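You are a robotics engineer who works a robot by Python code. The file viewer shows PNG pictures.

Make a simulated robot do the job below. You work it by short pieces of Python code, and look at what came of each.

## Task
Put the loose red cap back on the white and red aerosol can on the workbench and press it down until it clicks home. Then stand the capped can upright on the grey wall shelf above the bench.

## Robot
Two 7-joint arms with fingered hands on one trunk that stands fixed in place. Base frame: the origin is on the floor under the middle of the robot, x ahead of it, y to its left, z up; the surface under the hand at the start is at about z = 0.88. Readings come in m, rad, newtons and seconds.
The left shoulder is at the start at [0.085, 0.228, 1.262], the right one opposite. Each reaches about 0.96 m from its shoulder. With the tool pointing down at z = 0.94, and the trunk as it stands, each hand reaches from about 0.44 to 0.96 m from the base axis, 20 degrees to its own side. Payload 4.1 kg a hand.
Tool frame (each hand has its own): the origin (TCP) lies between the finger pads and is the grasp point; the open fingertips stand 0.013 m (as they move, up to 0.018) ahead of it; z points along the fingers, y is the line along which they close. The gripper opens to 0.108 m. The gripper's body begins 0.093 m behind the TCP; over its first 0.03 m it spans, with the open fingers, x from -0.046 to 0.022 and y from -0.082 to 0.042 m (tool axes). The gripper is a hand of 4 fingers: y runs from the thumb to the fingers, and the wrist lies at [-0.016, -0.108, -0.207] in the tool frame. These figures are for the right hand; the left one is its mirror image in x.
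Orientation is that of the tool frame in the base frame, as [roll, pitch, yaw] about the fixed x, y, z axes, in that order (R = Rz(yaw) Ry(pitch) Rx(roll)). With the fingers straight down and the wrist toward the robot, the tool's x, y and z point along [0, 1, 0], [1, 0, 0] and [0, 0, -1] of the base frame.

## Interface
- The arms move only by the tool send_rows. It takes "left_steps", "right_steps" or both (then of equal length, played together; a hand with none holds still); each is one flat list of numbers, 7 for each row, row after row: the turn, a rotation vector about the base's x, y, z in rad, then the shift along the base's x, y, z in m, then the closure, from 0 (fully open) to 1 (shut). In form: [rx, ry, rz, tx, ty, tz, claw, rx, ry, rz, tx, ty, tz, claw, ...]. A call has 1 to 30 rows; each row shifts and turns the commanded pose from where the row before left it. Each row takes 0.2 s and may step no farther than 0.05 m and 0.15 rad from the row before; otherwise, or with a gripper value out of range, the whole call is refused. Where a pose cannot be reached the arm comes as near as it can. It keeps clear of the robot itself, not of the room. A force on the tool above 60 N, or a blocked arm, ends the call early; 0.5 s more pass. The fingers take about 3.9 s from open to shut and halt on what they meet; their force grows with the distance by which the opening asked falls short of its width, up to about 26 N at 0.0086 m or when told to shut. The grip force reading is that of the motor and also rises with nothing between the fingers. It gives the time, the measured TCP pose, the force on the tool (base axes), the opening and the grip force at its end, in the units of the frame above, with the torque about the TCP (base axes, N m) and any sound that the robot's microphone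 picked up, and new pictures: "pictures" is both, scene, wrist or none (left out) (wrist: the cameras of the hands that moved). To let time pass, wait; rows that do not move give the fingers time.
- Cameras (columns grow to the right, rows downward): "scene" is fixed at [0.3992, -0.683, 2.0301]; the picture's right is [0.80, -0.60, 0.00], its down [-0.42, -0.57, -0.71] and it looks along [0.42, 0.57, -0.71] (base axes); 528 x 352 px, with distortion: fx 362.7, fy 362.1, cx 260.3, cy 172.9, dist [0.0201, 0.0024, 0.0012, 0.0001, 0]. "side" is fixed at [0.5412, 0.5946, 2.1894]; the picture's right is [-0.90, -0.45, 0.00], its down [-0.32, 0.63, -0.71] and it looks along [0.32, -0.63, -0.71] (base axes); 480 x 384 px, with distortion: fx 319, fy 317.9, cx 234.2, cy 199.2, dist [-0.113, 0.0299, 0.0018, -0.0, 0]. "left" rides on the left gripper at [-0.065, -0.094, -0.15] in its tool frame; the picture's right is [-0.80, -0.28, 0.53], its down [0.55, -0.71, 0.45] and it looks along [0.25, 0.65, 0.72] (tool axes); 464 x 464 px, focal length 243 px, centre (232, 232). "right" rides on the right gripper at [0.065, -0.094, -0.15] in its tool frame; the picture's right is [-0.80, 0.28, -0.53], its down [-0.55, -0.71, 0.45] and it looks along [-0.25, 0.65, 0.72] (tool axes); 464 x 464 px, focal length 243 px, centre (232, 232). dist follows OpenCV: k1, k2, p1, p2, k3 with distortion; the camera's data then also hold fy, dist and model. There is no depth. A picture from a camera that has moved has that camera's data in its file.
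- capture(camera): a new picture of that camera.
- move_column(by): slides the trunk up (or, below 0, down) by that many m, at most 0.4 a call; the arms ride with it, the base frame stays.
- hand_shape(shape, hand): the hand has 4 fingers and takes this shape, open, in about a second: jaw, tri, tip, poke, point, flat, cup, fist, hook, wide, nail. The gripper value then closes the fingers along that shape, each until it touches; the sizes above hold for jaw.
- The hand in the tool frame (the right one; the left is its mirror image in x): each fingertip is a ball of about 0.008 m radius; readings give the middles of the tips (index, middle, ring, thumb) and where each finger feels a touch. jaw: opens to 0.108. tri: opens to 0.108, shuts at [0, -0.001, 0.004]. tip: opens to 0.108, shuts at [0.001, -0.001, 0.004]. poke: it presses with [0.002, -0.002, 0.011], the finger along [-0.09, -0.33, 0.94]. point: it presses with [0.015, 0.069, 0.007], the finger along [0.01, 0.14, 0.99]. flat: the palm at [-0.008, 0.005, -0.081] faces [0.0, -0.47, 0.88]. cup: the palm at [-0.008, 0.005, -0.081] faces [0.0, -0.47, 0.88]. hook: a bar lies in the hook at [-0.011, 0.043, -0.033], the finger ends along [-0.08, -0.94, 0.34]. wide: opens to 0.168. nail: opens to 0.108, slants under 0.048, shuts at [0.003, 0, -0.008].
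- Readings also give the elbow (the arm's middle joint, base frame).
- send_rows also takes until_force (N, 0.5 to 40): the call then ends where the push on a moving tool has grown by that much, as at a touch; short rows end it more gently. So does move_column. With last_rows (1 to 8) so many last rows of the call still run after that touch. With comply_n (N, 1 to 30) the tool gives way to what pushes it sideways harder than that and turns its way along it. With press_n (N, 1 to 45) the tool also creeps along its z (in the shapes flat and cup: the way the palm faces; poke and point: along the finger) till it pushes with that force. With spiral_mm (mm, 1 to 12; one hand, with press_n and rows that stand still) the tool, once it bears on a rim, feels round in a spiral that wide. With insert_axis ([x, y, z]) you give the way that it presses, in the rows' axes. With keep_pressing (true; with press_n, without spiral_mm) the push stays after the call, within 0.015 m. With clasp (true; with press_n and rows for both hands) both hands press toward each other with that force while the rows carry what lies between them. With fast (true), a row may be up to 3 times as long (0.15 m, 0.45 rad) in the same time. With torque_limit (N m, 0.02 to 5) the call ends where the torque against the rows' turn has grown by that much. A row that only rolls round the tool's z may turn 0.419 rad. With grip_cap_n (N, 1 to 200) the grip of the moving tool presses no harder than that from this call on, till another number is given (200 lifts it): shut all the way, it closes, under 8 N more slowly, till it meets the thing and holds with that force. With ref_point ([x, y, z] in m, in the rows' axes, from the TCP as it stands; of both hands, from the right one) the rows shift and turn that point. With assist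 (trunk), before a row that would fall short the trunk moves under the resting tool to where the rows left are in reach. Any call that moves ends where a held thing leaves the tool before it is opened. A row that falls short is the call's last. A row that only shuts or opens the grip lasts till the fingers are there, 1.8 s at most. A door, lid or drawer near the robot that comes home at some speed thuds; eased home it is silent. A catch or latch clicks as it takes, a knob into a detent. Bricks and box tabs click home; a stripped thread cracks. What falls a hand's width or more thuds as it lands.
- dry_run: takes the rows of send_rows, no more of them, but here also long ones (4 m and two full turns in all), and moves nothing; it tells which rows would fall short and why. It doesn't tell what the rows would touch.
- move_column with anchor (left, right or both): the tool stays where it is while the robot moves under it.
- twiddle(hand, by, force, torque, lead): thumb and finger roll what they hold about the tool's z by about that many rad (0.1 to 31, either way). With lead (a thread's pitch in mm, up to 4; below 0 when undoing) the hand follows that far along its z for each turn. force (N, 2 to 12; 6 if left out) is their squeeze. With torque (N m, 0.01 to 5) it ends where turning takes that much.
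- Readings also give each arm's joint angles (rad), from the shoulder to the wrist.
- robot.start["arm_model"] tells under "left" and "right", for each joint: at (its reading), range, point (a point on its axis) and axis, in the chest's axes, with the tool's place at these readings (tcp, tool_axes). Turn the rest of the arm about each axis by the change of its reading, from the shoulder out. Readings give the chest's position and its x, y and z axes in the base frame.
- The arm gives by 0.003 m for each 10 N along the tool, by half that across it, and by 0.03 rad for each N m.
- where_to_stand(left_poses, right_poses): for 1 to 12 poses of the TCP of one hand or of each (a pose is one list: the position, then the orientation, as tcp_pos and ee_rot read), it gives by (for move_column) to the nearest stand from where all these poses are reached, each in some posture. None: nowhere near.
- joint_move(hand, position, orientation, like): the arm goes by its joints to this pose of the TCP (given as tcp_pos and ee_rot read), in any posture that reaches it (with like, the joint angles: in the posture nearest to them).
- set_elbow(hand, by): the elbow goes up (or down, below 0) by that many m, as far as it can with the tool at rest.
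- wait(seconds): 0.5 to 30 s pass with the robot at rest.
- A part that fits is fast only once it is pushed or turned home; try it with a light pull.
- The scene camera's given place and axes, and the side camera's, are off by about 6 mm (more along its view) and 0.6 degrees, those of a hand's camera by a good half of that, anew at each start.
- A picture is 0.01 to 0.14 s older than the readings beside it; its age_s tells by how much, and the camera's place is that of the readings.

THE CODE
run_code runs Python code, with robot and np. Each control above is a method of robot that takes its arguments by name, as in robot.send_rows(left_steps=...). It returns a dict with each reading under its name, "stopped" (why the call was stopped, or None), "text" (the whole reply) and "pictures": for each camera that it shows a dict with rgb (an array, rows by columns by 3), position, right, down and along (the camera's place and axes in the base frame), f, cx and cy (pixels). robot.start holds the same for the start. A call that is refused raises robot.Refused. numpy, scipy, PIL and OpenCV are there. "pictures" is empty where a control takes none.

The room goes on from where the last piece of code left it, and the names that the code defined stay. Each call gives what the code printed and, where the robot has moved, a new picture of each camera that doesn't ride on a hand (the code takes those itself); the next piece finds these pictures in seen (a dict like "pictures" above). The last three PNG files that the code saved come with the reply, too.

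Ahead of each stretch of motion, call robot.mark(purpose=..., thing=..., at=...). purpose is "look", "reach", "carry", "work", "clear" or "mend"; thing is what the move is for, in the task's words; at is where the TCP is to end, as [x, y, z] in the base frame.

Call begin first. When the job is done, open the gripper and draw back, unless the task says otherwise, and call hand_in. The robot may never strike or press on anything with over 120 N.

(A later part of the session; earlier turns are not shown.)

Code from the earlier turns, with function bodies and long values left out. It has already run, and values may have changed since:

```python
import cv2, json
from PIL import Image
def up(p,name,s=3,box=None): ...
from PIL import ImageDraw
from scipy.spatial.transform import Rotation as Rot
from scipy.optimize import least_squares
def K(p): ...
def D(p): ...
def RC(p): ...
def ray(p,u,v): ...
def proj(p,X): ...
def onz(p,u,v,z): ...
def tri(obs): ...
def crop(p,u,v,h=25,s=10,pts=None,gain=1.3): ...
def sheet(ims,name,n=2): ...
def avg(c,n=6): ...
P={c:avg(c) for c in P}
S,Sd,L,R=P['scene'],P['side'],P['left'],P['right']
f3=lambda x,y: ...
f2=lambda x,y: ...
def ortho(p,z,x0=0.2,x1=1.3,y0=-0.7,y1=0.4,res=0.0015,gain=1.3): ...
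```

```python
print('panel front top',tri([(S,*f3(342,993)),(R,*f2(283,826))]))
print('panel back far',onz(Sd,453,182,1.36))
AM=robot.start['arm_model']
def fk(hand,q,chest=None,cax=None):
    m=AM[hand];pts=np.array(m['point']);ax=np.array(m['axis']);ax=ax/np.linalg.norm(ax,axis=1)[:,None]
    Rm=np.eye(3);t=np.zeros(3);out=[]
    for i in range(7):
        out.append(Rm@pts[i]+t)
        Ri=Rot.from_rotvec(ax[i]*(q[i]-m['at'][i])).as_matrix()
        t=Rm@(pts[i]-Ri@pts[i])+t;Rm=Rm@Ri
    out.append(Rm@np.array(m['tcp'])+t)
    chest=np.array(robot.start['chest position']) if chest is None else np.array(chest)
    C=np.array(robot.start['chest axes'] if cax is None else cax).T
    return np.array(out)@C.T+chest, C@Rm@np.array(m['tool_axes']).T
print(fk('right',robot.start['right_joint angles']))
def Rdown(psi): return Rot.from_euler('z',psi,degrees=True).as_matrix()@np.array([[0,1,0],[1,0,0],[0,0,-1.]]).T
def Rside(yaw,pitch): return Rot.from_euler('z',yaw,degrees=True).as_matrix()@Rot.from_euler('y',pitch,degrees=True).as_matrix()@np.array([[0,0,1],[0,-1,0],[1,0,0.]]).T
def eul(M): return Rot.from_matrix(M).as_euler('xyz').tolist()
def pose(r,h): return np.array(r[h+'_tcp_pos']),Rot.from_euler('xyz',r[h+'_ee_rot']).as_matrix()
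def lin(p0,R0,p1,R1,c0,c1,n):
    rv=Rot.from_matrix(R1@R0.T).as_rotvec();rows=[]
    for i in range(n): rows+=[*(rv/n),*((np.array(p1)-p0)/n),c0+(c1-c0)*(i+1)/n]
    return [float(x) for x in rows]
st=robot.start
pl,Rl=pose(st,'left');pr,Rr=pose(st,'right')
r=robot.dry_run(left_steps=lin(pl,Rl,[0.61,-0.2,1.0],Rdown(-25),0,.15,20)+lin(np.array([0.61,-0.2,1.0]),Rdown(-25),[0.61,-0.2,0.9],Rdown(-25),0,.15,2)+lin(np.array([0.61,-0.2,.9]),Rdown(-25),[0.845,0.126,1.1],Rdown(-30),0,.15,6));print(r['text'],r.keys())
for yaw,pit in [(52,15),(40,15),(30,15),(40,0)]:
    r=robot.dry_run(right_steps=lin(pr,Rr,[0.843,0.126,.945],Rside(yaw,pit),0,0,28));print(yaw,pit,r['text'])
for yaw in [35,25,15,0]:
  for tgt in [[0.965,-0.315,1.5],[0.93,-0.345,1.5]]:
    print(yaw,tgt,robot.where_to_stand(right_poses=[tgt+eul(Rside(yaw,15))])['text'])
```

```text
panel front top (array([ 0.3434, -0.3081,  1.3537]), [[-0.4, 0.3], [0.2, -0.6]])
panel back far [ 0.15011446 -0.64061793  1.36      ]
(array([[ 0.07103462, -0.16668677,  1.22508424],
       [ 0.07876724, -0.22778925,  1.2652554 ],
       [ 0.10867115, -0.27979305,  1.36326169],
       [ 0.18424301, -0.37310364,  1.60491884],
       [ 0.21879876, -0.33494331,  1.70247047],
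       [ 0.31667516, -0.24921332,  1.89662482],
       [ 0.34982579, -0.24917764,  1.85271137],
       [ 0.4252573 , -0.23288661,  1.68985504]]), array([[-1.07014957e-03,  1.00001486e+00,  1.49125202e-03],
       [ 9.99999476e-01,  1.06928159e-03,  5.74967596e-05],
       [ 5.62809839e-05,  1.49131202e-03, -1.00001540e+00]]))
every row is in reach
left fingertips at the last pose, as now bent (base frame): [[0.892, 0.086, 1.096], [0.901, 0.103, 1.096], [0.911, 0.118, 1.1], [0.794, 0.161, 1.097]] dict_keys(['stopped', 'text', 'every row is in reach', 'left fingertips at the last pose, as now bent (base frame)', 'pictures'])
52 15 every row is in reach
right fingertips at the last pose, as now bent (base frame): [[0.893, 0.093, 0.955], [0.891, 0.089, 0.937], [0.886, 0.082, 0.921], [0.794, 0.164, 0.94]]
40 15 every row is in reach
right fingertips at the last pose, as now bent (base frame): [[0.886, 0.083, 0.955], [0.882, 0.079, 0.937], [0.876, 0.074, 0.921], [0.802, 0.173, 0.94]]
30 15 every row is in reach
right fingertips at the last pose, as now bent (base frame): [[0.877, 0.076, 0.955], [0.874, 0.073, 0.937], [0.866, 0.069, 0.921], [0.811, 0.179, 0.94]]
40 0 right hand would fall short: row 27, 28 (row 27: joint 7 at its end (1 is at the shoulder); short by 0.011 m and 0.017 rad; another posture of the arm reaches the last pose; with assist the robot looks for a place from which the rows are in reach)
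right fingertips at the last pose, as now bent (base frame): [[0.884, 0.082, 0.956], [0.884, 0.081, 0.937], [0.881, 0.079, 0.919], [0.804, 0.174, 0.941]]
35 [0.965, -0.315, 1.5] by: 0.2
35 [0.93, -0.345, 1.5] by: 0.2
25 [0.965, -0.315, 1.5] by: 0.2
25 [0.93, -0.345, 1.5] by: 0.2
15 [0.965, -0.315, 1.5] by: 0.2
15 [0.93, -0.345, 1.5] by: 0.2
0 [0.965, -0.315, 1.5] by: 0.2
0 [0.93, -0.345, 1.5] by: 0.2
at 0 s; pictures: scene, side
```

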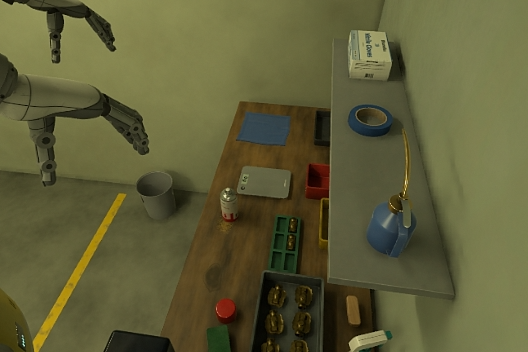

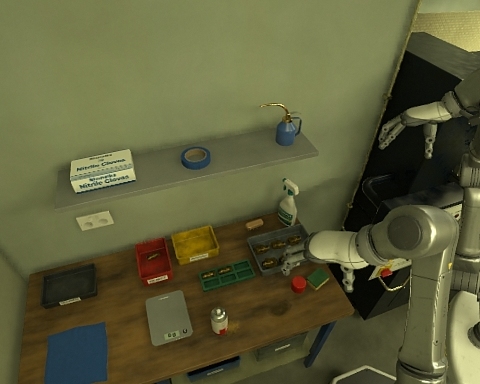

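```python
def fkj(hand,q,chest):
    m=AM[hand];pts=np.array(m['point']);ax=np.array(m['axis']);ax=ax/np.linalg.norm(ax,axis=1)[:,None]
    Rm=np.eye(3);t=np.zeros(3);out=[];A=[]
    for i in range(7):
        out.append(Rm@pts[i]+t);A.append(Rm@ax[i])
        Ri=cv2.Rodrigues(ax[i]*(q[i]-m['at'][i]))[0]
        t=Rm@(pts[i]-Ri@pts[i])+t;Rm=Rm@Ri
    tcp=Rm@np.array(m['tcp'])+t;out.append(tcp);out=np.array(out);A=np.array(A)
    J=np.vstack([np.cross(A,tcp-out[:7]).T,A.T])
    return out+chest,Rm@np.array(m['tool_axes']).T,J
def ik(hand,q,p,Rt,chest,it=30):
    q=np.array(q,float);rg=np.array(AM[hand]['range'])
    for _ in range(it):
        o,Rm,J=fkj(hand,q,chest)
        e=np.r_[p-o[-1],0.3*Rot.from_matrix(Rt@Rm.T).as_rotvec()];J[3:]*=0.3
        if np.linalg.norm(e)<1e-4: break
        dq=J.T@np.linalg.solve(J@J.T+1e-4*np.eye(6),e)
        lim=((q<=rg[:,0])&(dq<0))|((q>=rg[:,1])&(dq>0))
        if lim.any():
            J[:,lim]=0;dq=J.T@np.linalg.solve(J@J.T+1e-4*np.eye(6),e)
        q=np.clip(q+dq*min(1,0.2/np.abs(dq).max()),rg[:,0],rg[:,1])
    return q,o,np.linalg.norm(e)
def boxd(X):
    X=np.atleast_2d(X);s=(X[:,0]+X[:,1])/2**.5;n=(X[:,0]-X[:,1])/2**.5
    d=np.stack([np.maximum(0,np.maximum(s-0.026,-0.36-s)),np.maximum(0,np.maximum(n-0.57,0.45-n)),np.maximum(0,np.maximum(X[:,2]-1.36,0.97-X[:,2]))],1)
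    return np.linalg.norm(d,axis=1)
def armclear(o):
    pts=np.vstack([np.linspace(o[a],o[b],15) for a,b in [(1,3),(3,5),(5,7)]]);return boxd(pts).min()
ch0=np.array(st['chest position'])
def sim(hand,q,way,show=True):
    for (p0,R0,c0),(p1,R1,c1) in zip(way[:-1],way[1:]):
        rv=Rot.from_matrix(R1@R0.T).as_rotvec();mc=9;me=0
        for s in np.linspace(0,1,21)[1:]:
            q,o,e=ik(hand,q,np.array(p0)*(1-s)+np.array(p1)*s,Rot.from_rotvec(rv*s).as_matrix()@R0,ch0+[0,0,c0*(1-s)+c1*s])
            mc=min(mc,armclear(o));me=max(me,e)
        if show: print('  q',q.round(2),'elbow',o[3].round(2),'wrist',o[5].round(2),'clear %.3f err %.3f'%(mc,me))
    return q
for yaw,pit,y2 in [(52,15,20),(40,20,10),(30,20,0),(20,20,-5),(30,10,0)]:
    print(yaw,pit,y2);Rc=Rside(yaw,pit);c=np.array([0.843,0.126,.945])
    sim('right',st['right_joint angles'],[(pr,Rr,0),(c-0.11*Rc[:,2],Rc,0),(c,Rc,0),(c+[0,0,0.2],Rc,0.2),([0.87,-0.2,1.54],Rside(y2,pit),0.2),([0.95,-0.33,1.5],Rside(y2,pit),0.2)])
```

```text
52 15 20
  q [ 0.87  0.45 -1.19  1.45 -0.44 -0.86  3.  ] elbow [ 0.39 -0.34  1.01] wrist [ 0.57 -0.05  1.01] clear 0.000 err 0.000
  q [ 0.91  0.09 -0.98  0.89 -0.64 -0.6   3.  ] elbow [ 0.39 -0.2   1.  ] wrist [0.63 0.03 0.98] clear 0.000 err 0.000
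  q [ 0.91  0.09 -0.98  0.89 -0.64 -0.6   3.  ] elbow [ 0.39 -0.2   1.2 ] wrist [0.63 0.03 1.18] clear 0.093 err 0.000
  q [ 1.22  0.58 -0.61  1.5   0.02 -1.43  2.4 ] elbow [ 0.45 -0.35  1.37] wrist [ 0.64 -0.17  1.58] clear 0.000 err 0.000
  q [ 1.2   0.67 -0.59  1.15  0.1  -1.01  2.34] elbow [ 0.44 -0.39  1.37] wrist [ 0.72 -0.3   1.54] clear 0.014 err 0.000
40 20 10
  q [ 0.99  0.38 -1.32  1.52 -0.27 -1.27  3.  ] elbow [ 0.42 -0.3   1.04] wrist [0.54 0.01 1.04] clear 0.000 err 0.000
  q [ 1.02  0.06 -1.17  0.9  -0.4  -0.94  3.  ] elbow [ 0.41 -0.18  1.03] wrist [0.62 0.08 1.  ] clear 0.021 err 0.000
  q [ 1.02  0.06 -1.17  0.9  -0.4  -0.94  3.  ] elbow [ 0.41 -0.18  1.23] wrist [0.62 0.08 1.2 ] clear 0.107 err 0.000
  q [ 1.33  0.55 -0.71  1.39  0.03 -1.62  2.46] elbow [ 0.46 -0.33  1.4 ] wrist [ 0.65 -0.13  1.6 ] clear 0.020 err 0.000
  q [ 1.3   0.64 -0.71  1.07  0.08 -1.21  2.42] elbow [ 0.45 -0.36  1.4 ] wrist [ 0.73 -0.26  1.56] clear 0.046 err 0.000
30 20 0
  q [ 0.98  0.24 -1.28  1.44 -0.3  -1.48  3.  ] elbow [ 0.41 -0.25  1.02] wrist [0.53 0.07 1.04] clear 0.000 err 0.000
  q [ 1.01 -0.08 -1.04  0.75 -0.51 -1.06  3.  ] elbow [ 0.39 -0.13  1.02] wrist [0.62 0.12 1.  ] clear 0.058 err 0.000
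  q [ 1.01 -0.08 -1.04  0.75 -0.51 -1.06  3.  ] elbow [ 0.39 -0.13  1.22] wrist [0.62 0.12 1.2 ] clear 0.144 err 0.000
  q [ 1.33  0.36 -0.56  1.22 -0.24 -1.7   2.4 ] elbow [ 0.47 -0.26  1.38] wrist [ 0.67 -0.09  1.6 ] clear 0.057 err 0.000
  q [ 1.32  0.48 -0.55  0.9  -0.16 -1.3   2.42] elbow [ 0.47 -0.31  1.39] wrist [ 0.75 -0.22  1.56] clear 0.051 err 0.000
20 20 -5
  q [ 0.97  0.08 -1.22  1.29 -0.36 -1.64  3.  ] elbow [ 0.4  -0.19  1.01] wrist [0.52 0.12 1.04] clear 0.000 err 0.000
  q [ 1.01 -0.4  -0.16  0.4  -1.35 -0.97  3.  ] elbow [ 0.35 -0.03  1.04] wrist [0.62 0.16 1.  ] clear 0.104 err 0.000
  q [ 1.01 -0.4  -0.16  0.4  -1.35 -0.97  3.  ] elbow [ 0.35 -0.03  1.24] wrist [0.62 0.16 1.2 ] clear 0.201 err 0.000
  q [ 1.37 -0.11  0.26  1.01 -1.08 -1.39  2.09] elbow [ 0.45 -0.11  1.36] wrist [ 0.68 -0.07  1.6 ] clear 0.147 err 0.000
  q [ 1.39  0.13  0.31  0.67 -0.98 -1.1   2.21] elbow [ 0.47 -0.19  1.39] wrist [ 0.76 -0.2   1.56] clear 0.104 err 0.000
30 10 0
  q [ 0.73  0.11 -1.03  1.3  -0.75 -1.25  3.  ] elbow [ 0.35 -0.22  0.95] wrist [0.52 0.06 0.98] clear 0.000 err 0.000
  q [ 0.79 -0.4   0.01  0.66 -1.68 -0.63  3.  ] elbow [ 0.33 -0.07  0.98] wrist [0.6  0.11 0.97] clear 0.082 err 0.016
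  q [ 0.79 -0.4   0.01  0.66 -1.68 -0.63  3.  ] elbow [ 0.33 -0.07  1.18] wrist [0.6  0.11 1.17] clear 0.194 err 0.016
  q [ 1.28 -0.18  0.34  1.15 -1.16 -1.15  2.1 ] elbow [ 0.43 -0.1   1.32] wrist [ 0.66 -0.09  1.56] clear 0.153 err 0.003
  q [ 1.29  0.07  0.41  0.83 -1.07 -0.9   2.23] elbow [ 0.46 -0.19  1.35] wrist [ 0.74 -0.22  1.52] clear 0.098 err 0.000
at 0 s; pictures: none, as the robot has not moved
```

```python
from scipy.interpolate import PchipInterpolator, CubicSpline
from scipy.spatial.transform import Slerp
def prof(n,ramp=3):
    w=np.minimum(1,np.minimum((np.arange(n)+0.7)/ramp,(n-np.arange(n)-0.5)/ramp));return np.r_[0,np.cumsum(w)/w.sum()]
def path(ps,Rs,vmax=0.047,wmax=0.14,n=None,ramp=3):
    ps=np.array(ps,float);RR=Rot.from_matrix(np.array(Rs))
    seg=[max(np.linalg.norm(ps[i+1]-ps[i])/vmax,(RR[i+1]*RR[i].inv()).magnitude()/wmax,1e-3) for i in range(len(ps)-1)]
    t=np.r_[0,np.cumsum(seg)];T=t[-1];t/=T
    f=PchipInterpolator(t,ps);g=Slerp(t,RR)
    m=n or max(1,int(T))
    while True:
        s=np.clip(prof(m,ramp),0,1);X=f(s);Q=g(s)
        if n or (np.linalg.norm(np.diff(X,axis=0),axis=1).max()<=vmax and (Q[1:]*Q[:-1].inv()).magnitude().max()<=wmax): return X,Q
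        m+=1
def torows(X,Q,c0,c1):
    n=len(X)-1
    return np.c_[(Q[1:]*Q[:-1].inv()).as_rotvec(),np.diff(X,axis=0),np.linspace(c0,c1,n+1)[1:]]
fl=lambda a:[float(x) for x in np.ravel(a)]
def crop(p,u,v,h=25,s=10,pts=None,gain=1.3,_c=crop): return _c(p,u,v,h,s,pts,float(gain))
RL=Rdown(-22)
cap0=np.array([0.612,-0.203,0.918])
tgt=cap0-0.006*RL[:,0];tgt[2]=1.005
X,Q=path([pl,[0.595,-0.13,1.2],tgt],[Rl,Rdown(-18),RL]);rows=torows(X,Q,0,0.15);print(len(rows))
print(robot.dry_run(left_steps=fl(rows))['text'])
robot.mark(purpose='reach',thing='red cap',at=fl(tgt))
r=robot.send_rows(left_steps=fl(rows));print(r['text'])
r1=r;L1=avg('left');up(L1,'l.png',2)
```

```text
20
every row is in reach
left fingertips at the last pose, as now bent (base frame): [[0.661, -0.241, 1.001], [0.668, -0.223, 1.001], [0.676, -0.207, 1.005], [0.554, -0.18, 1.003]]
time: 5.2
left_tcp_pos: [0.6073, -0.2087, 1.007]
left_ee_rot: [3.138, -0.001, 1.189]
left_wrist_force: [-0.4, -0.3, 0.2]
left_moment: [0.0, 0.01, 0.0]
left_grip_width: 0.0916
left_grasp_force: 0.1
left_shape: jaw
left_fingertips: [[-0.0078, 0.0537, 0.0039], [0.0097, 0.0541, 0.0042], [0.0268, 0.0537, 0.0], [0.0062, -0.0544, 0.0026]]
left_joint angles: [1.789, 0.288, -1.698, 1.691, 1.004, -1.061, 1.658]
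left_elbow: [0.4682, 0.1748, 1.313]
right_tcp_pos: [0.4285, -0.2344, 1.6885]
right_ee_rot: [-3.14, -0.002, 1.572]
right_wrist_force: [-0.3, -0.9, -0.5]
right_moment: [0.0, -0.01, -0.01]
right_grip_width: 0.1079
right_grasp_force: 0.2
right_shape: jaw
right_fingertips: [[0.0084, 0.0612, 0.004], [-0.0099, 0.0611, 0.0047], [-0.0277, 0.0622, 0.0003], [-0.0072, -0.0609, 0.0023]]
right_joint angles: [2.779, 1.052, -1.508, 1.11, 1.997, -2.016, 0.724]
right_elbow: [0.1814, -0.3693, 1.6052]
left joints allow a turn about the tool's z of: [0.873, -1.222]
trunk travel left (down, up): [-0.732, 0.208]
chest position: [0.0044, -0.002, 1.2247]
chest axes: [[1.0, 0.0, -0.0035], [0.0, 1.0, 0.0013], [0.0035, -0.0013, 1.0]]
at 5 s; pictures: scene, side, l.png
```

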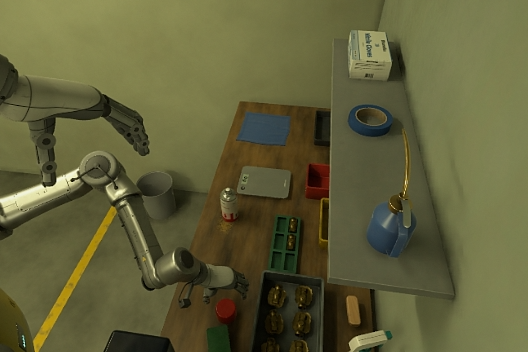

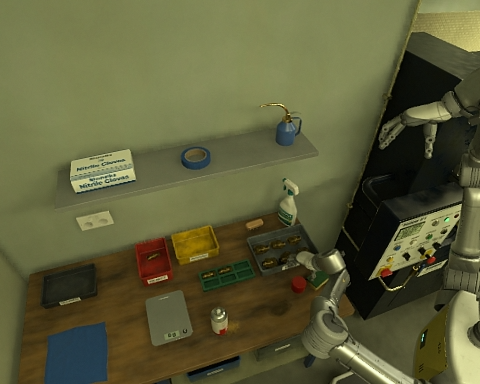

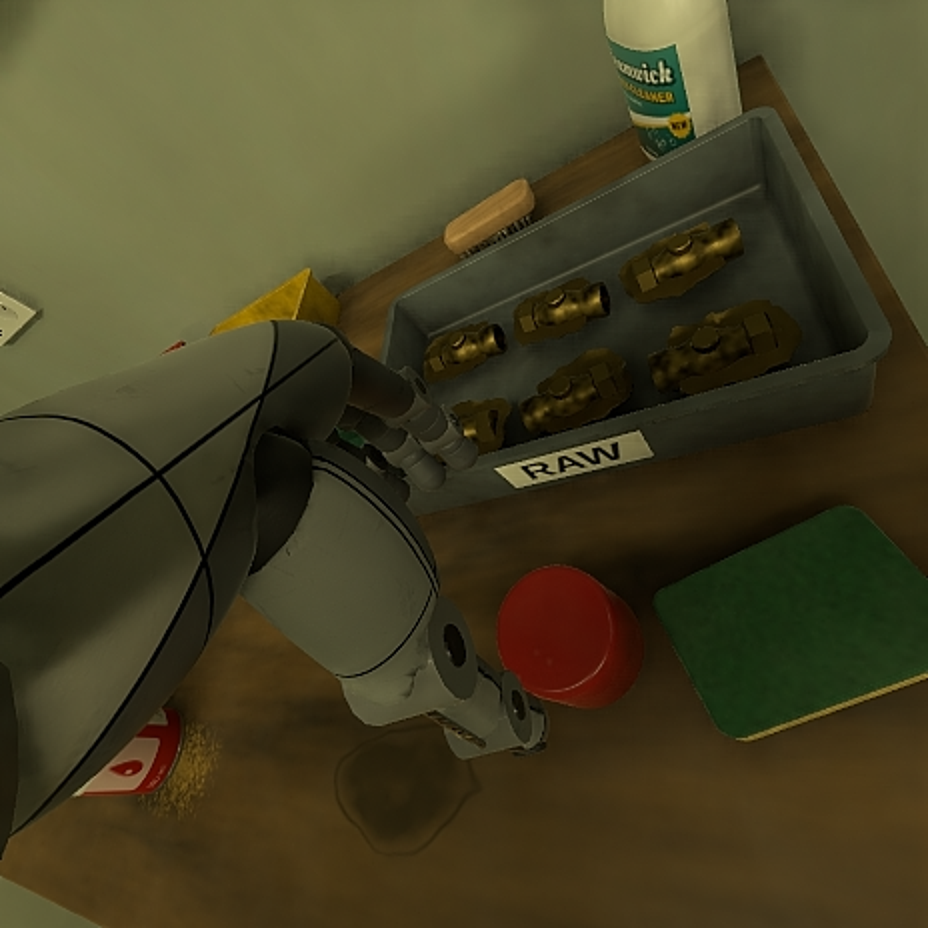

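```python
from scipy.ndimage import map_coordinates, gaussian_filter
def circ(c,r,n=72,Rm=np.eye(3)):
    a=np.linspace(0,2*np.pi,n,endpoint=False);return np.array(c)+np.c_[r*np.cos(a),r*np.sin(a),0*a]@Rm.T
def redness(p):
    a=p['rgb'].astype(float);return (a[...,0]-a[...,1])/(a[...,0]+a[...,1]+8)
def rededge(p,u,v,rmax,thr=0.40,angs=None):
    m=redness(p);out=[]
    for a in (np.arange(0,360,5) if angs is None else angs):
        t=np.arange(0,rmax,0.1);x=u+t*np.cos(np.radians(a));y=v+t*np.sin(np.radians(a))
        s=map_coordinates(m,[y,x],order=1);k=np.where(s>thr)[0]
        if len(k) and k[-1]<len(t)-1: out.append([x[k[-1]],y[k[-1]]])
    return np.array(out)
def hulld(p,pts3,E):
    h=cv2.convexHull(proj(p,pts3).astype(np.float32))
    return np.array([cv2.pointPolygonTest(h,(float(a),float(b)),True) for a,b in E])
E1=rededge(L1,285,318,50,angs=[a for a in range(0,360,5) if not 105<a<170])
for zb in [0.87,0.875,0.88]:
    f=lambda x:hulld(L1,np.vstack([circ([x[0],x[1],zb],x[2]),circ([x[0],x[1],zb+x[3]],x[4])]),E1)
    s=least_squares(f,[0.612,-0.2,0.032,0.045,0.031],diff_step=1e-3,loss='soft_l1',f_scale=0.5,x_scale=0.01);print(zb,s.x.round(4),np.std(s.fun))
x=s.x;pts=np.vstack([circ([x[0],x[1],zb],x[2]),circ([x[0],x[1],zb+x[3]],x[4])])
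S1=avg('scene');Sd1=avg('side');R1=avg('right')
sheet([crop(L1,285,318,50,7,pts,1.8),crop(S1,222,300,35,10,np.vstack([pts,np.array(r['left_fingertips'])@pose(r,'left')[1].T+pose(r,'left')[0]])),crop(Sd1,305,275,35,10,np.vstack([pts,np.array(r['left_fingertips'])@pose(r,'left')[1].T+pose(r,'left')[0]])),crop(R1,125,299,35,10,pts)],'cap.png')
u,v=proj(L1,[x[0],x[1],zb+x[3]])[0];print(u,v)
print(tri([(S,225.1,307.3),(Sd,298.6,281.4),(R,122,297.4),(L1,u,v)]))
```

```text
0.87 [ 0.6046 -0.2012  0.0314  0.0479  0.0319] 0.34805463865535907
0.875 [ 0.6026 -0.2018  0.0309  0.0471  0.0314] 0.34805888433017446
0.88 [ 0.6007 -0.2023  0.0303  0.0462  0.0308] 0.3480572477723826
275.6514451815775 313.4508473928615
(array([ 0.6141, -0.2017,  0.9125]), [[-1.0, -0.2], [-0.5, 0.5], [-0.1, 1.8], [-3.7, -5.4]])
at 5 s; pictures: cap.png
```

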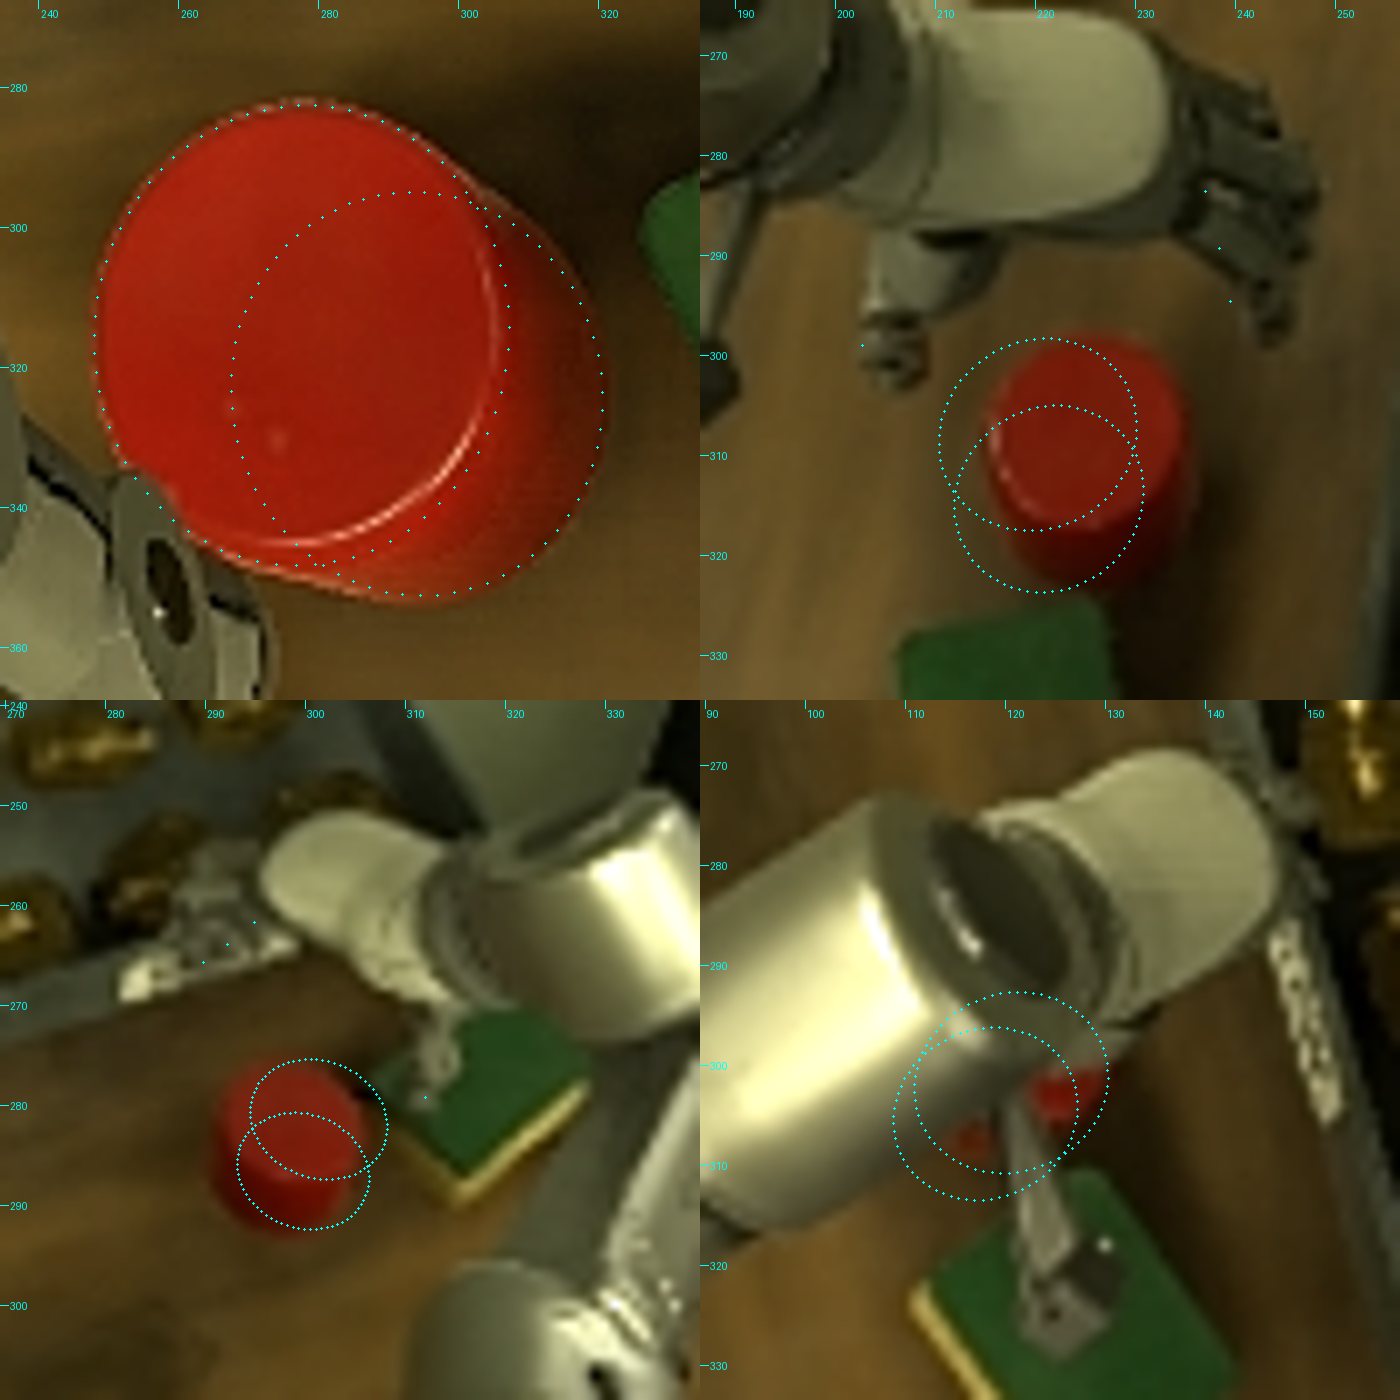

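```python
def tips(r,h): return np.array(r[h+'_fingertips'])@pose(r,h)[1].T+pose(r,h)[0]
def balls(p,T,rad=0.008):
    out=[]
    for t in T:
        d=t-p['position'];d/=np.linalg.norm(d);a=np.cross(d,[0,0,1.]);a/=np.linalg.norm(a);b=np.cross(d,a)
        out.append(circ(t,rad,24,np.array([a,b,d]).T))
    return np.vstack(out)
tl,tr=tips(r,'left'),tips(r,'right')
sheet([crop(L1,218,232,30,8,balls(L1,tl),2.2),crop(L1,258,358,30,8,balls(L1,tl),2.2),crop(R1,248,222,30,8,balls(R1,tr),1.6),crop(R1,210,365,30,8,balls(R1,tr),1.6),
 crop(S1,140,142,30,8,balls(S1,tr)),crop(S1,48,172,30,8,balls(S1,tr)),crop(Sd1,405,145,30,8,balls(Sd1,tr)),crop(S,85,50,40,6,balls(S,tips(st,'left'))),crop(Sd,318,275,40,6,balls(Sd,tips(st,'left')))],'t.png',3)
```

```text
at 5 s; pictures: t.png
```

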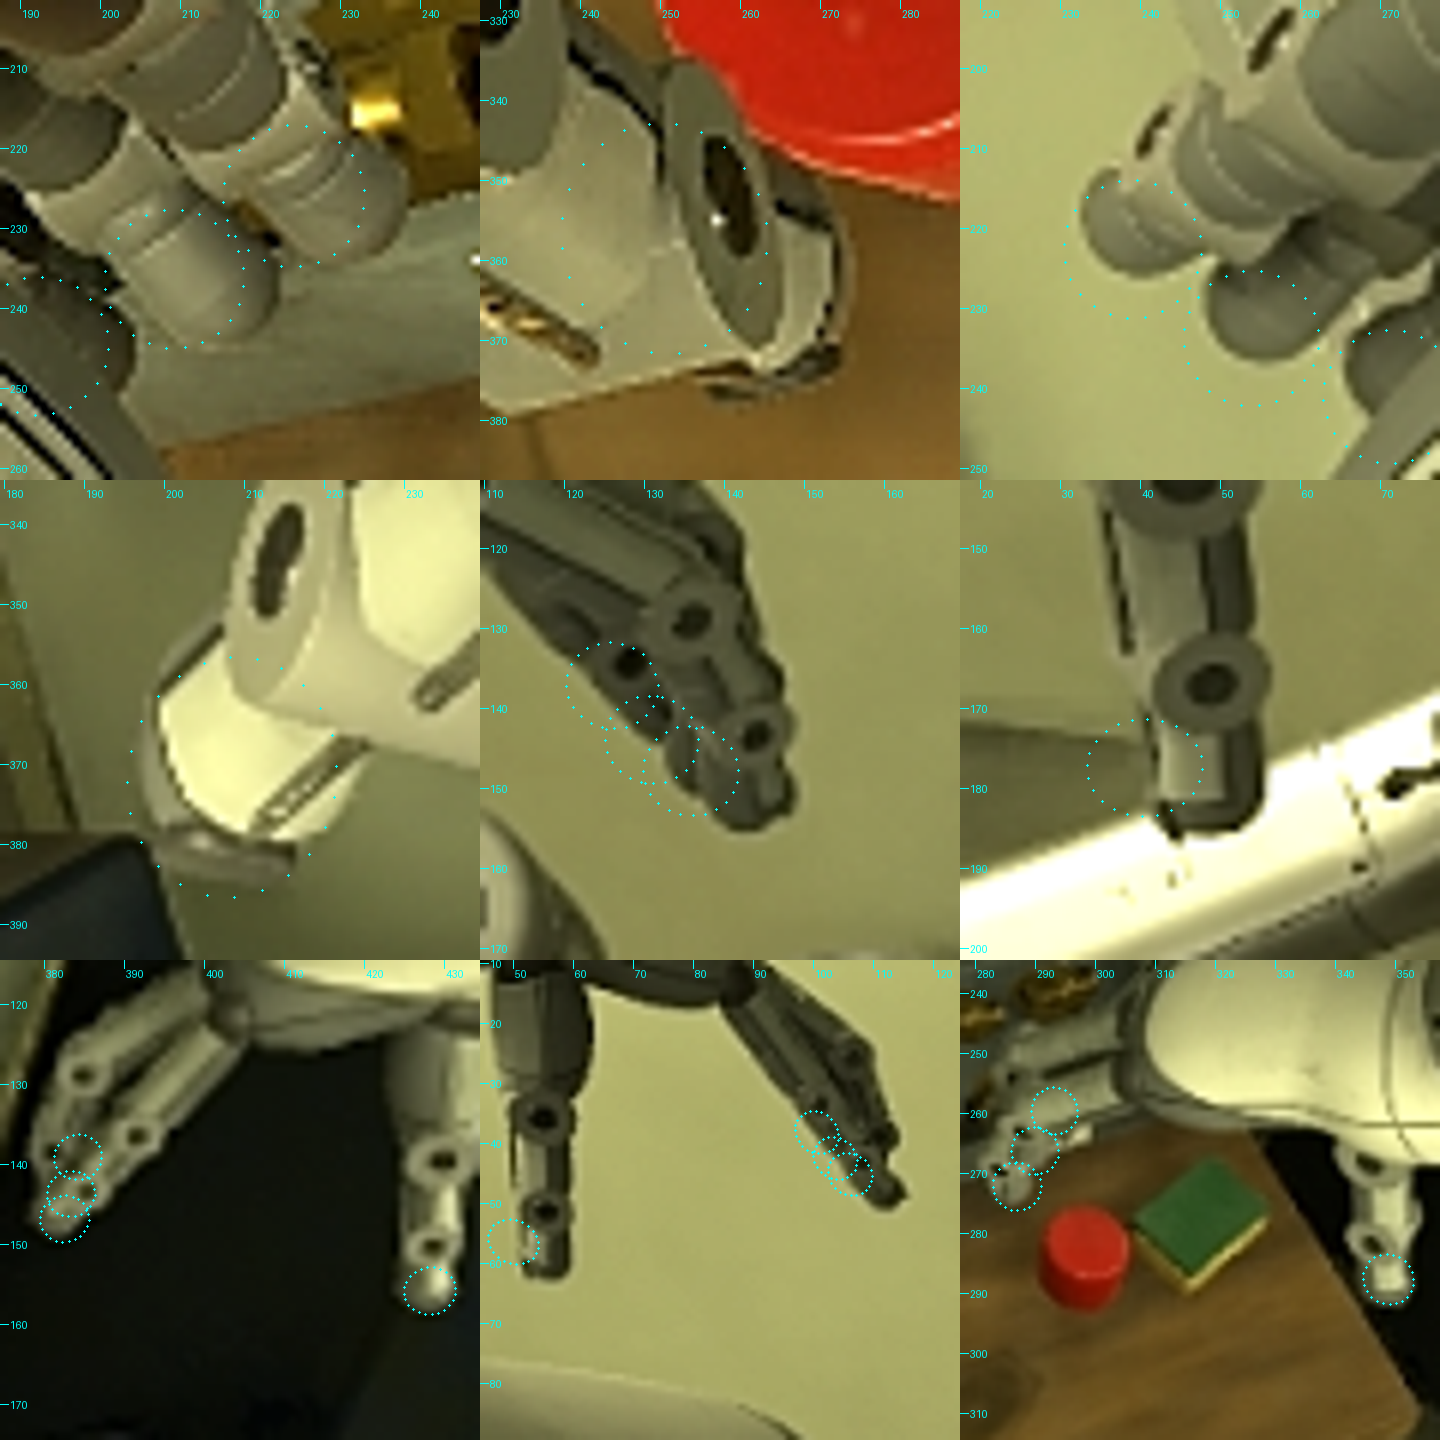

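```python
names=['scene','side','left','right']
def corr(p,d):
    q=dict(p);M=RC(p);U,_,V=np.linalg.svd(M);M=U@V
    q['position']=p['position']+M.T@d[:3];M2=cv2.Rodrigues(np.array(d[3:6],float))[0]@M
    q['right'],q['down'],q['along']=M2;return q
known=[]
def kn(c,p,X,du,dv,s): known.append((c,p,X,proj(p,X)[0]+[du,dv],s))
kn(2,L1,tl[0],5.5,1.2,1.0);kn(2,L1,tl[1],5.0,1.3,1.0);kn(2,L1,tl[3],8.5,4.5,2.0)
kn(3,R1,tr[0],0.8,-3.9,1.0);kn(3,R1,tr[1],1.3,-4.3,1.0);kn(3,R1,tr[3],2,-2.5,2.0)
t0=tips(st,'left')
kn(0,S1,tr[0],7,2.5,1);kn(0,S1,tr[3],8.3,2.2,1);kn(0,S,t0[0],5.7,2.4,.8);kn(0,S,t0[3],5.5,2.3,.8)
known.append((0,S1,tl[0],np.array([243.3,296.6]),.7));known.append((0,S1,tl[3],np.array([206.5,301]),.7))
kn(1,Sd1,tr[0],-.2,-.7,.7);kn(1,Sd1,tr[3],-.1,-.1,.7);kn(1,Sd,t0[2],0,-.5,.8);kn(1,Sd,t0[3],-.5,0,.8);kn(1,Sd1,tl[3],-.2,-.4,.7)
tracks={'nozzle':[(0,S,227.3,188.7),(1,Sd,218.2,310.5),(2,L,326.1,245.2),(3,R,79.8,183.5)],
'captop':[(0,S,225.1,307.3),(1,Sd,298.6,281.4),(3,R,122,297.4),(2,L1,275.0,313.0)],
'shR':[(0,S,*f3(985,832)),(1,Sd,*f3(955,455))],
'shL':[(0,S,*f3(1001,116)),(1,Sd,*f3(165,625)),(2,L,*f2(388,203)),(3,R,*f2(341,33))],
'tape':[(0,S,*f3(1113,348)),(1,Sd,*f3(587,464)),(3,R,*f2(497,246))],
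'bFL':[(0,S,*f3(720,304)),(3,R,*f2(28,111))],
'bFR':[(1,Sd,*f3(1063,932)),(3,R,*f2(132,765))],
'button':[(0,S,242.4,187.5),(1,Sd,*f3(555,993)),(2,L,*f2(603,497)),(3,R,78,174.7)],
'spout':[(0,S,*f3(1211,390)),(1,Sd,*f3(782,319))],
'glove':[(0,S,*f3(1046,234)),(1,Sd,*f3(408,543)),(2,L,*f2(524,135)),(3,R,*f2(417,149))],
'sponge':[(0,S,226.3,324.3),(1,Sd,306.3,277.5),(3,R,128.3,310.5),(2,L1,*f2(654,596))],
'knot':[(0,S,*f3(638,828)),(1,Sd,*f3(843,924)),(3,R,*f2(180,547)),(2,L,*f2(868,561)),(2,L1,*f2(402,785))],
'raw':[(3,R,*f2(299,588)),(2,L1,*f2(575,459))],
}
def BA():
    keys=list(tracks);X0=[tri([o[1:4] for o in tracks[k]])[0] for k in keys]
    def res(x):
        d=x[:24].reshape(4,6);X=x[24:].reshape(-1,3);o=[]
        for c in range(4):
            k=1 if c<2 else .6
            o+=list(d[c]/(k*np.array([.004,.004,.008,.007,.007,.007])))
        for c,p,Y,uv,s in known:o+=list((proj(corr(p,d[c]),Y)[0]-uv)/s)
        for k,Y in zip(keys,X):
            for c,p,u,v in tracks[k]:
                s=np.hypot(1.2 if k=='knot' else 0.5,0.001*p['f']/np.linalg.norm(Y-p['position']))
                o+=list((proj(corr(p,d[c]),Y)[0]-[u,v])/s)
        return np.array(o)
    s=least_squares(res,np.r_[np.zeros(24),np.ravel(X0)],x_scale=0.01,loss='soft_l1')
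    print('rms',np.sqrt(np.mean(s.fun**2)),np.abs(s.fun).max());d=s.x[:24].reshape(4,6);print(d.round(4))
    W=dict(zip(keys,s.x[24:].reshape(-1,3)))
    for k in W:print(k,W[k].round(4))
    return d,W
DC,W=BA()
cc=lambda p,c:corr(p,DC[names.index(c)])
for zb in [0.865,0.87,0.875,0.88]:
    f=lambda x:hulld(cc(L1,'left'),np.vstack([circ([x[0],x[1],zb],x[2]),circ([x[0],x[1],zb+x[3]-0.003],x[2]),circ([x[0],x[1],zb+x[3]],x[2]-0.003)]),E1)
    s=least_squares(f,[0.612,-0.2,0.032,0.045],diff_step=1e-3,loss='soft_l1',f_scale=0.5,x_scale=0.01);print(zb,s.x.round(4),np.std(s.fun))
```

```text
rms 0.5489117605751426 2.18763840405979
[[-0.007  -0.0023 -0.0026 -0.0026  0.0032  0.0011]
 [-0.0004  0.0007  0.0036  0.0004 -0.0028 -0.0003]
 [-0.0045 -0.002   0.0042  0.0062  0.0022 -0.0092]
 [-0.0003  0.0028 -0.0002  0.003   0.0032  0.0007]]
nozzle [0.8369 0.13   1.0401]
captop [ 0.6088 -0.1984  0.9238]
shR [ 0.6944 -0.4804  1.4269]
shL [1.3989 0.2214 1.4299]
tape [ 1.104  -0.2125  1.4562]
bFL [1.3292 0.7868 0.8764]
bFR [ 0.3421 -0.1986  0.8712]
button [0.9552 0.2124 0.8993]
spout [ 0.9281 -0.4037  1.6103]
glove [ 1.2358 -0.0113  1.4307]
sponge [ 0.5842 -0.2416  0.9114]
knot [ 0.639  -0.0621  0.8834]
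raw [ 0.6705 -0.2781  0.9084]
0.865 [ 0.6131 -0.1966  0.0325  0.051 ] 0.3959621325101101
0.87 [ 0.6111 -0.1972  0.032   0.0502] 0.39594534967003886
0.875 [ 0.6092 -0.1978  0.0314  0.0493] 0.39597236964617016
0.88 [ 0.6073 -0.1984  0.0308  0.0485] 0.39596614826101173
at 5 s; pictures: none, as the robot has not moved
```

```python
def go(h,ps,Rs,c0,c1,vmax=0.047,wmax=0.14,ramp=3,dry=False,**kw):
    global r
    p,Rm=pose(r,h)
    X,Q=path([p]+list(ps),[Rm]+list(Rs),vmax,wmax,ramp=ramp);rows=torows(X,Q,c0,c1)
    if dry: print(len(rows),robot.dry_run(**{h+'_steps':fl(rows)})['text']);return
    r=robot.send_rows(**{h+'_steps':fl(rows)},**kw);show(h);return r
def show(h):
    o='right' if h=='left' else 'left'
    print('\n'.join(l for l in r['text'].split('\n') if not l.startswith(o) and not l.startswith('chest axes')));print('stopped',r['stopped'])
cap0=np.array([0.609,-0.198,0.904]);tgt=cap0-0.005*RL[:,0]
robot.mark(purpose='reach',thing='red cap',at=fl(tgt))
r2=go('left',[tgt],[RL],0.15,0.2,vmax=0.025,ramp=2)
L2=avg('left');up(L2,'l.png',2)
```

```text
time: 6.8
left_tcp_pos: [0.608, -0.2024, 0.9028]
left_ee_rot: [3.14, -0.002, 1.182]
left_wrist_force: [0.0, -0.1, 0.4]
left_moment: [0.01, -0.05, 0.0]
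left_grip_width: 0.087
left_grasp_force: 0.1
left_shape: jaw
left_fingertips: [[-0.0078, 0.0514, 0.0041], [0.0107, 0.0512, 0.0041], [0.0262, 0.0531, 0.0001], [0.0062, -0.0508, 0.003]]
left_joint angles: [1.632, 0.215, -1.808, 1.611, 0.813, -0.995, 1.733]
left_elbow: [0.4709, 0.1684, 1.2447]
left joints allow a turn about the tool's z of: [0.873, -1.222]
trunk travel left (down, up): [-0.732, 0.208]
chest position: [0.0045, -0.0021, 1.225]
stopped None
at 7 s; pictures: scene, side, l.png
```

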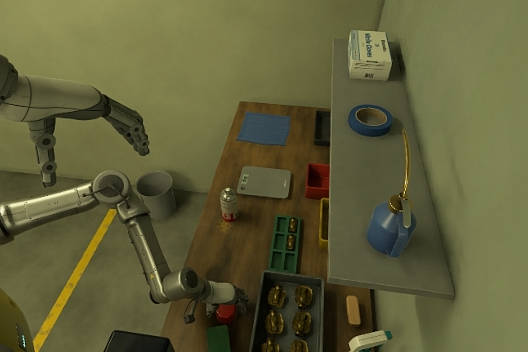

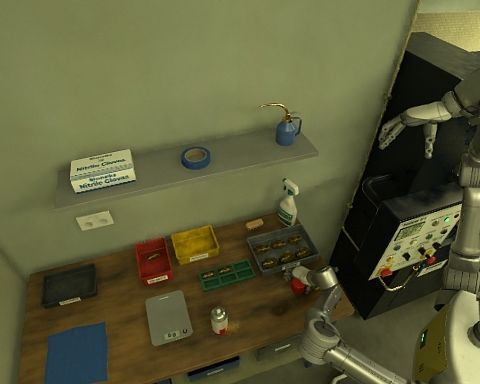

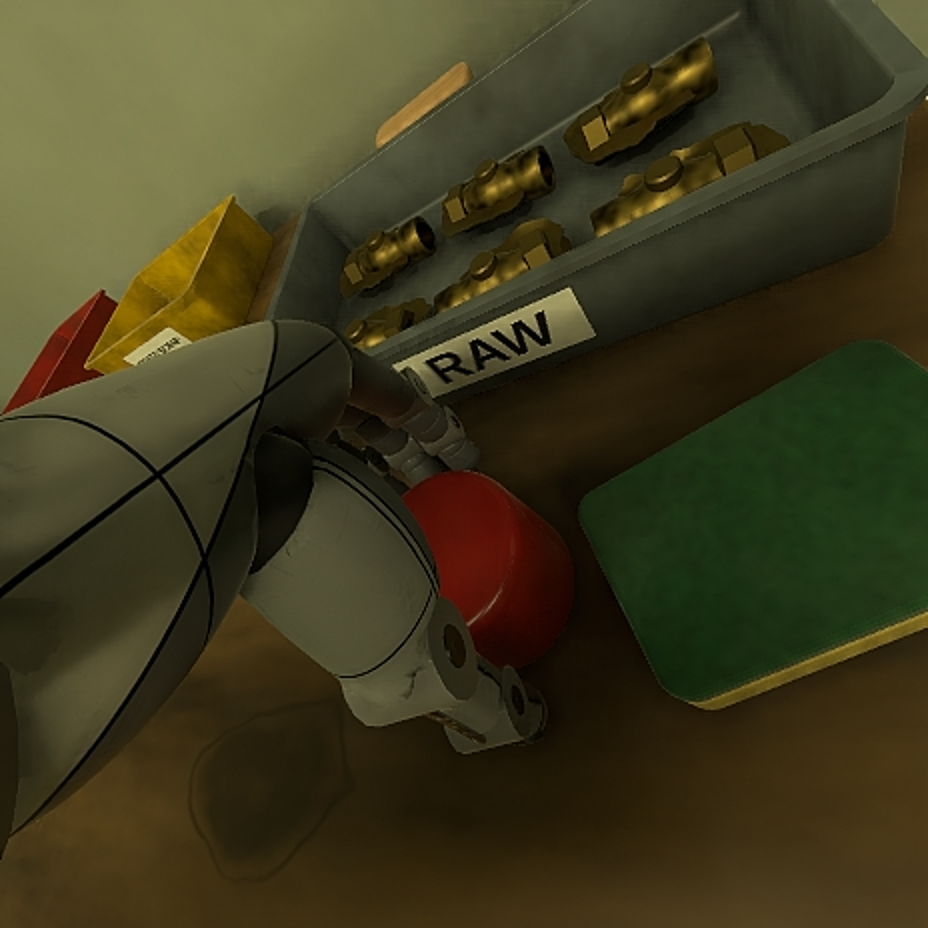

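```python
E2=rededge(L2,245,288,60,angs=[a%360 for a in range(-135,80,4)])
def capm(x,Rm=np.eye(3),b=0.003):
    c=np.array(x[:3]);z=Rm[:,2]
    return np.vstack([circ(c,x[3],Rm=Rm),circ(c+z*(x[4]-b),x[3],Rm=Rm),circ(c+z*(x[4]-.3*b),x[3]-.3*b,Rm=Rm),circ(c+z*x[4],x[3]-b,Rm=Rm)])
def lsq(f,x0,h=2e-4,**k):
    x0=np.array(x0,float);h=np.broadcast_to(h,x0.shape)
    J=lambda x:np.array([(f(x+e)-f(x-e))/(2*e.sum()) for e in np.diag(h)]).T
    return least_squares(f,x0,jac=J,loss='soft_l1',f_scale=0.5,x_scale=h*50,**k)
s=lsq(lambda x:np.r_[hulld(cc(L1,'left'),capm(x),E1),hulld(cc(L2,'left'),capm(x),E2)],[0.609,-0.198,0.876,0.0313,0.049]);print(s.x.round(4),np.std(s.fun));capx=s.x
p,Rm=pose(r,'left');ct=Rm.T@(s.x[:3]-p);print('in tool',ct)
if abs(ct[0]-0.005)<0.003 and abs(ct[1])<0.004:
    robot.mark(purpose='reach',thing='red cap',at=fl(p))
    r=robot.send_rows(left_steps=[0,0,0,0,0,0,1.0]*2,grip_cap_n=20);show('left')
    r3=r;L3=avg('left');sheet([crop(cc(L2,'left'),245,288,70,5,capm(capx),2),crop(cc(L3,'left'),245,288,70,5,capm(capx),2)],'l.png')
```

```text
[ 0.6068 -0.1984  0.8818  0.0307  0.0472] 0.48582603411609676
in tool [ 0.00316443 -0.00264299  0.02098095]
time: 8.9
left_tcp_pos: [0.6082, -0.2025, 0.9033]
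left_ee_rot: [3.14, -0.002, 1.182]
left_wrist_force: [-0.4, -0.7, 0.6]
left_mean force: [-0.13, 0.0, 0.15]
left_moment: [0.0, -0.03, 0.0]
left_grip_width: 0.0562
left_grasp_force: 20.1
left_shape: jaw
left_fingertips: [[-0.01, 0.034, 0.0039], [0.0082, 0.037, 0.0047], [0.0272, 0.0311, -0.0004], [0.0042, -0.0392, 0.0024]]
left_touch: [[-0.0082, 0.0294, 0.0037], [0.0095, 0.0321, 0.0042], [0.0247, 0.0255, -0.0001], [0.0053, -0.033, 0.0029]]
left_joint angles: [1.632, 0.215, -1.808, 1.611, 0.813, -0.995, 1.733]
left_elbow: [0.4669, 0.1675, 1.243]
left joints allow a turn about the tool's z of: [0.873, -1.222]
trunk travel left (down, up): [-0.732, 0.208]
chest position: [0.0045, -0.0021, 1.225]
stopped None
at 9 s; pictures: scene, side, l.png
```

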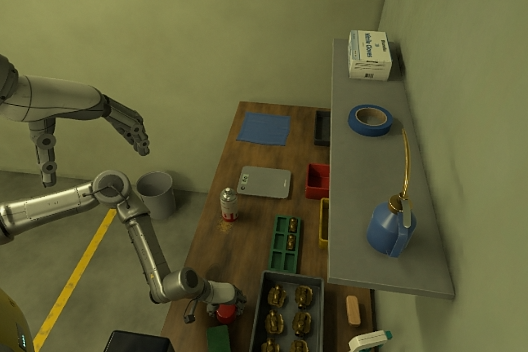

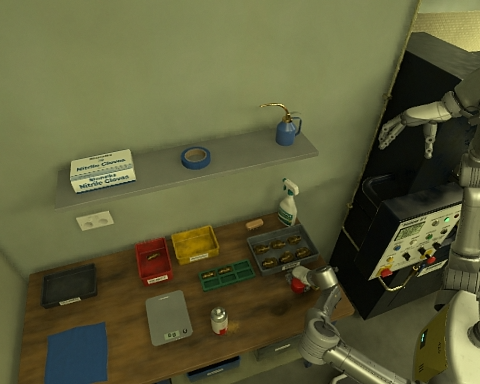

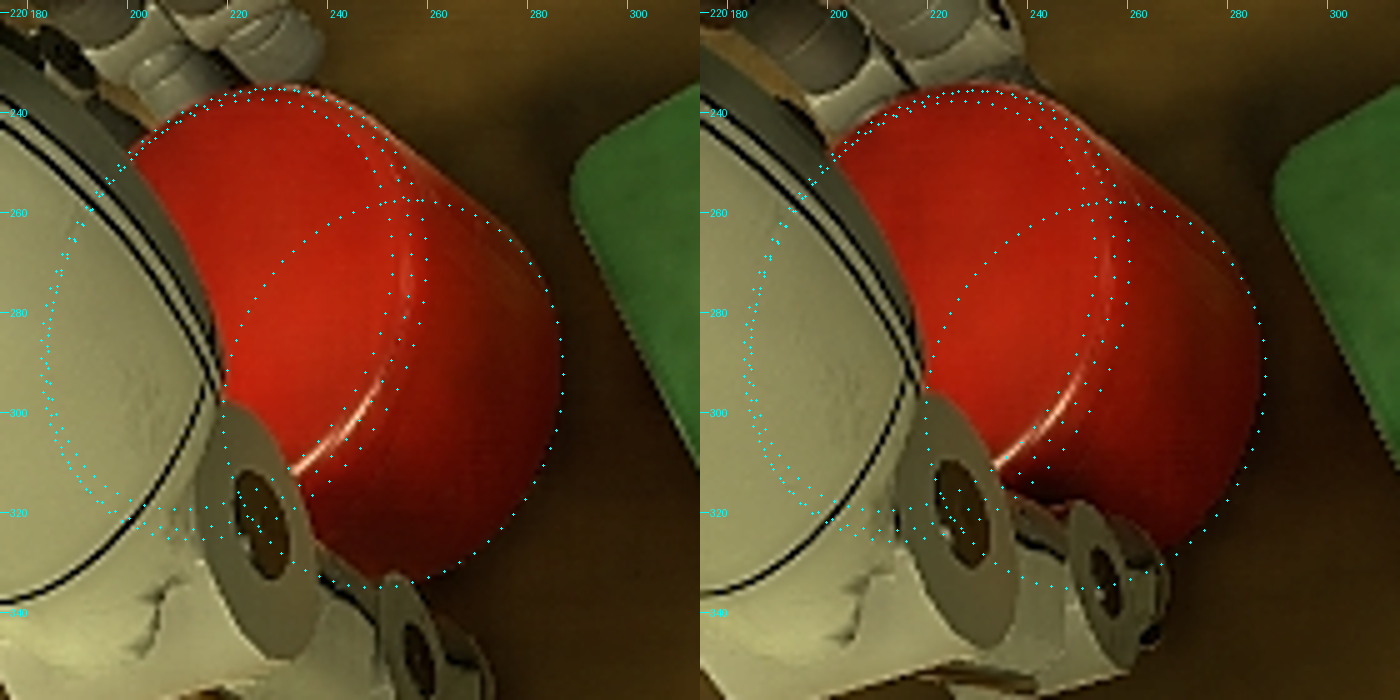

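```python
def fitc(T):
    T=np.array(T)[:,:2];s=least_squares(lambda x:np.linalg.norm(T-x[:2],axis=1)-x[2],[0,0,.03]);return s.x.round(4)
print(fitc(r['left_touch']),fitc(r['left_fingertips']))
can0=np.array([0.837,0.130,1.145]);tgt=can0-RL@[0.005,-0.001,0]
p,_=pose(r,'left')
robot.mark(purpose='carry',thing='red cap',at=fl(tgt))
r4=go('left',[p+[0.003,0.008,0.06],[0.72,-0.03,1.11],tgt],[RL]*3,1,1,vmax=0.042)
print(fitc(r['left_touch']),fitc(r['left_fingertips']))
L4=avg('left');S4=avg('scene');Sd4=avg('side');R4=avg('right');up(L4,'l.png',2)
crop(L4,270,300,75,7,None,1.6).save('c.png')
```

```text
[ 0.005  -0.0004  0.0326] [ 0.006  -0.001   0.0383]
time: 13.6
left_tcp_pos: [0.8366, 0.125, 1.144]
left_ee_rot: [-3.141, 0.001, 1.189]
left_wrist_force: [-0.3, 0.4, -0.7]
left_moment: [0.02, 0.02, 0.02]
left_grip_width: 0.0544
left_grasp_force: 20.3
left_shape: jaw
left_fingertips: [[-0.01, 0.034, 0.0039], [0.0097, 0.0373, 0.0043], [0.0265, 0.0304, 0.0005], [0.0042, -0.0392, 0.0024]]
left_touch: [[-0.0077, 0.029, 0.0034], [0.0092, 0.0307, 0.0046], [0.0238, 0.0249, 0.0003], [0.0046, -0.0334, 0.0026]]
left_joint angles: [1.768, 0.778, -1.607, 1.272, 1.609, -0.88, 0.548]
left_elbow: [0.4363, 0.3506, 1.3609]
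left joints allow a turn about the tool's z of: [0.698, -1.571]
trunk travel left (down, up): [-0.732, 0.208]
chest position: [0.0049, -0.0, 1.2251]
stopped None
[ 0.0044 -0.0011  0.0323] [ 0.005  -0.001   0.0382]
at 14 s; pictures: scene, side, l.png, c.png
```

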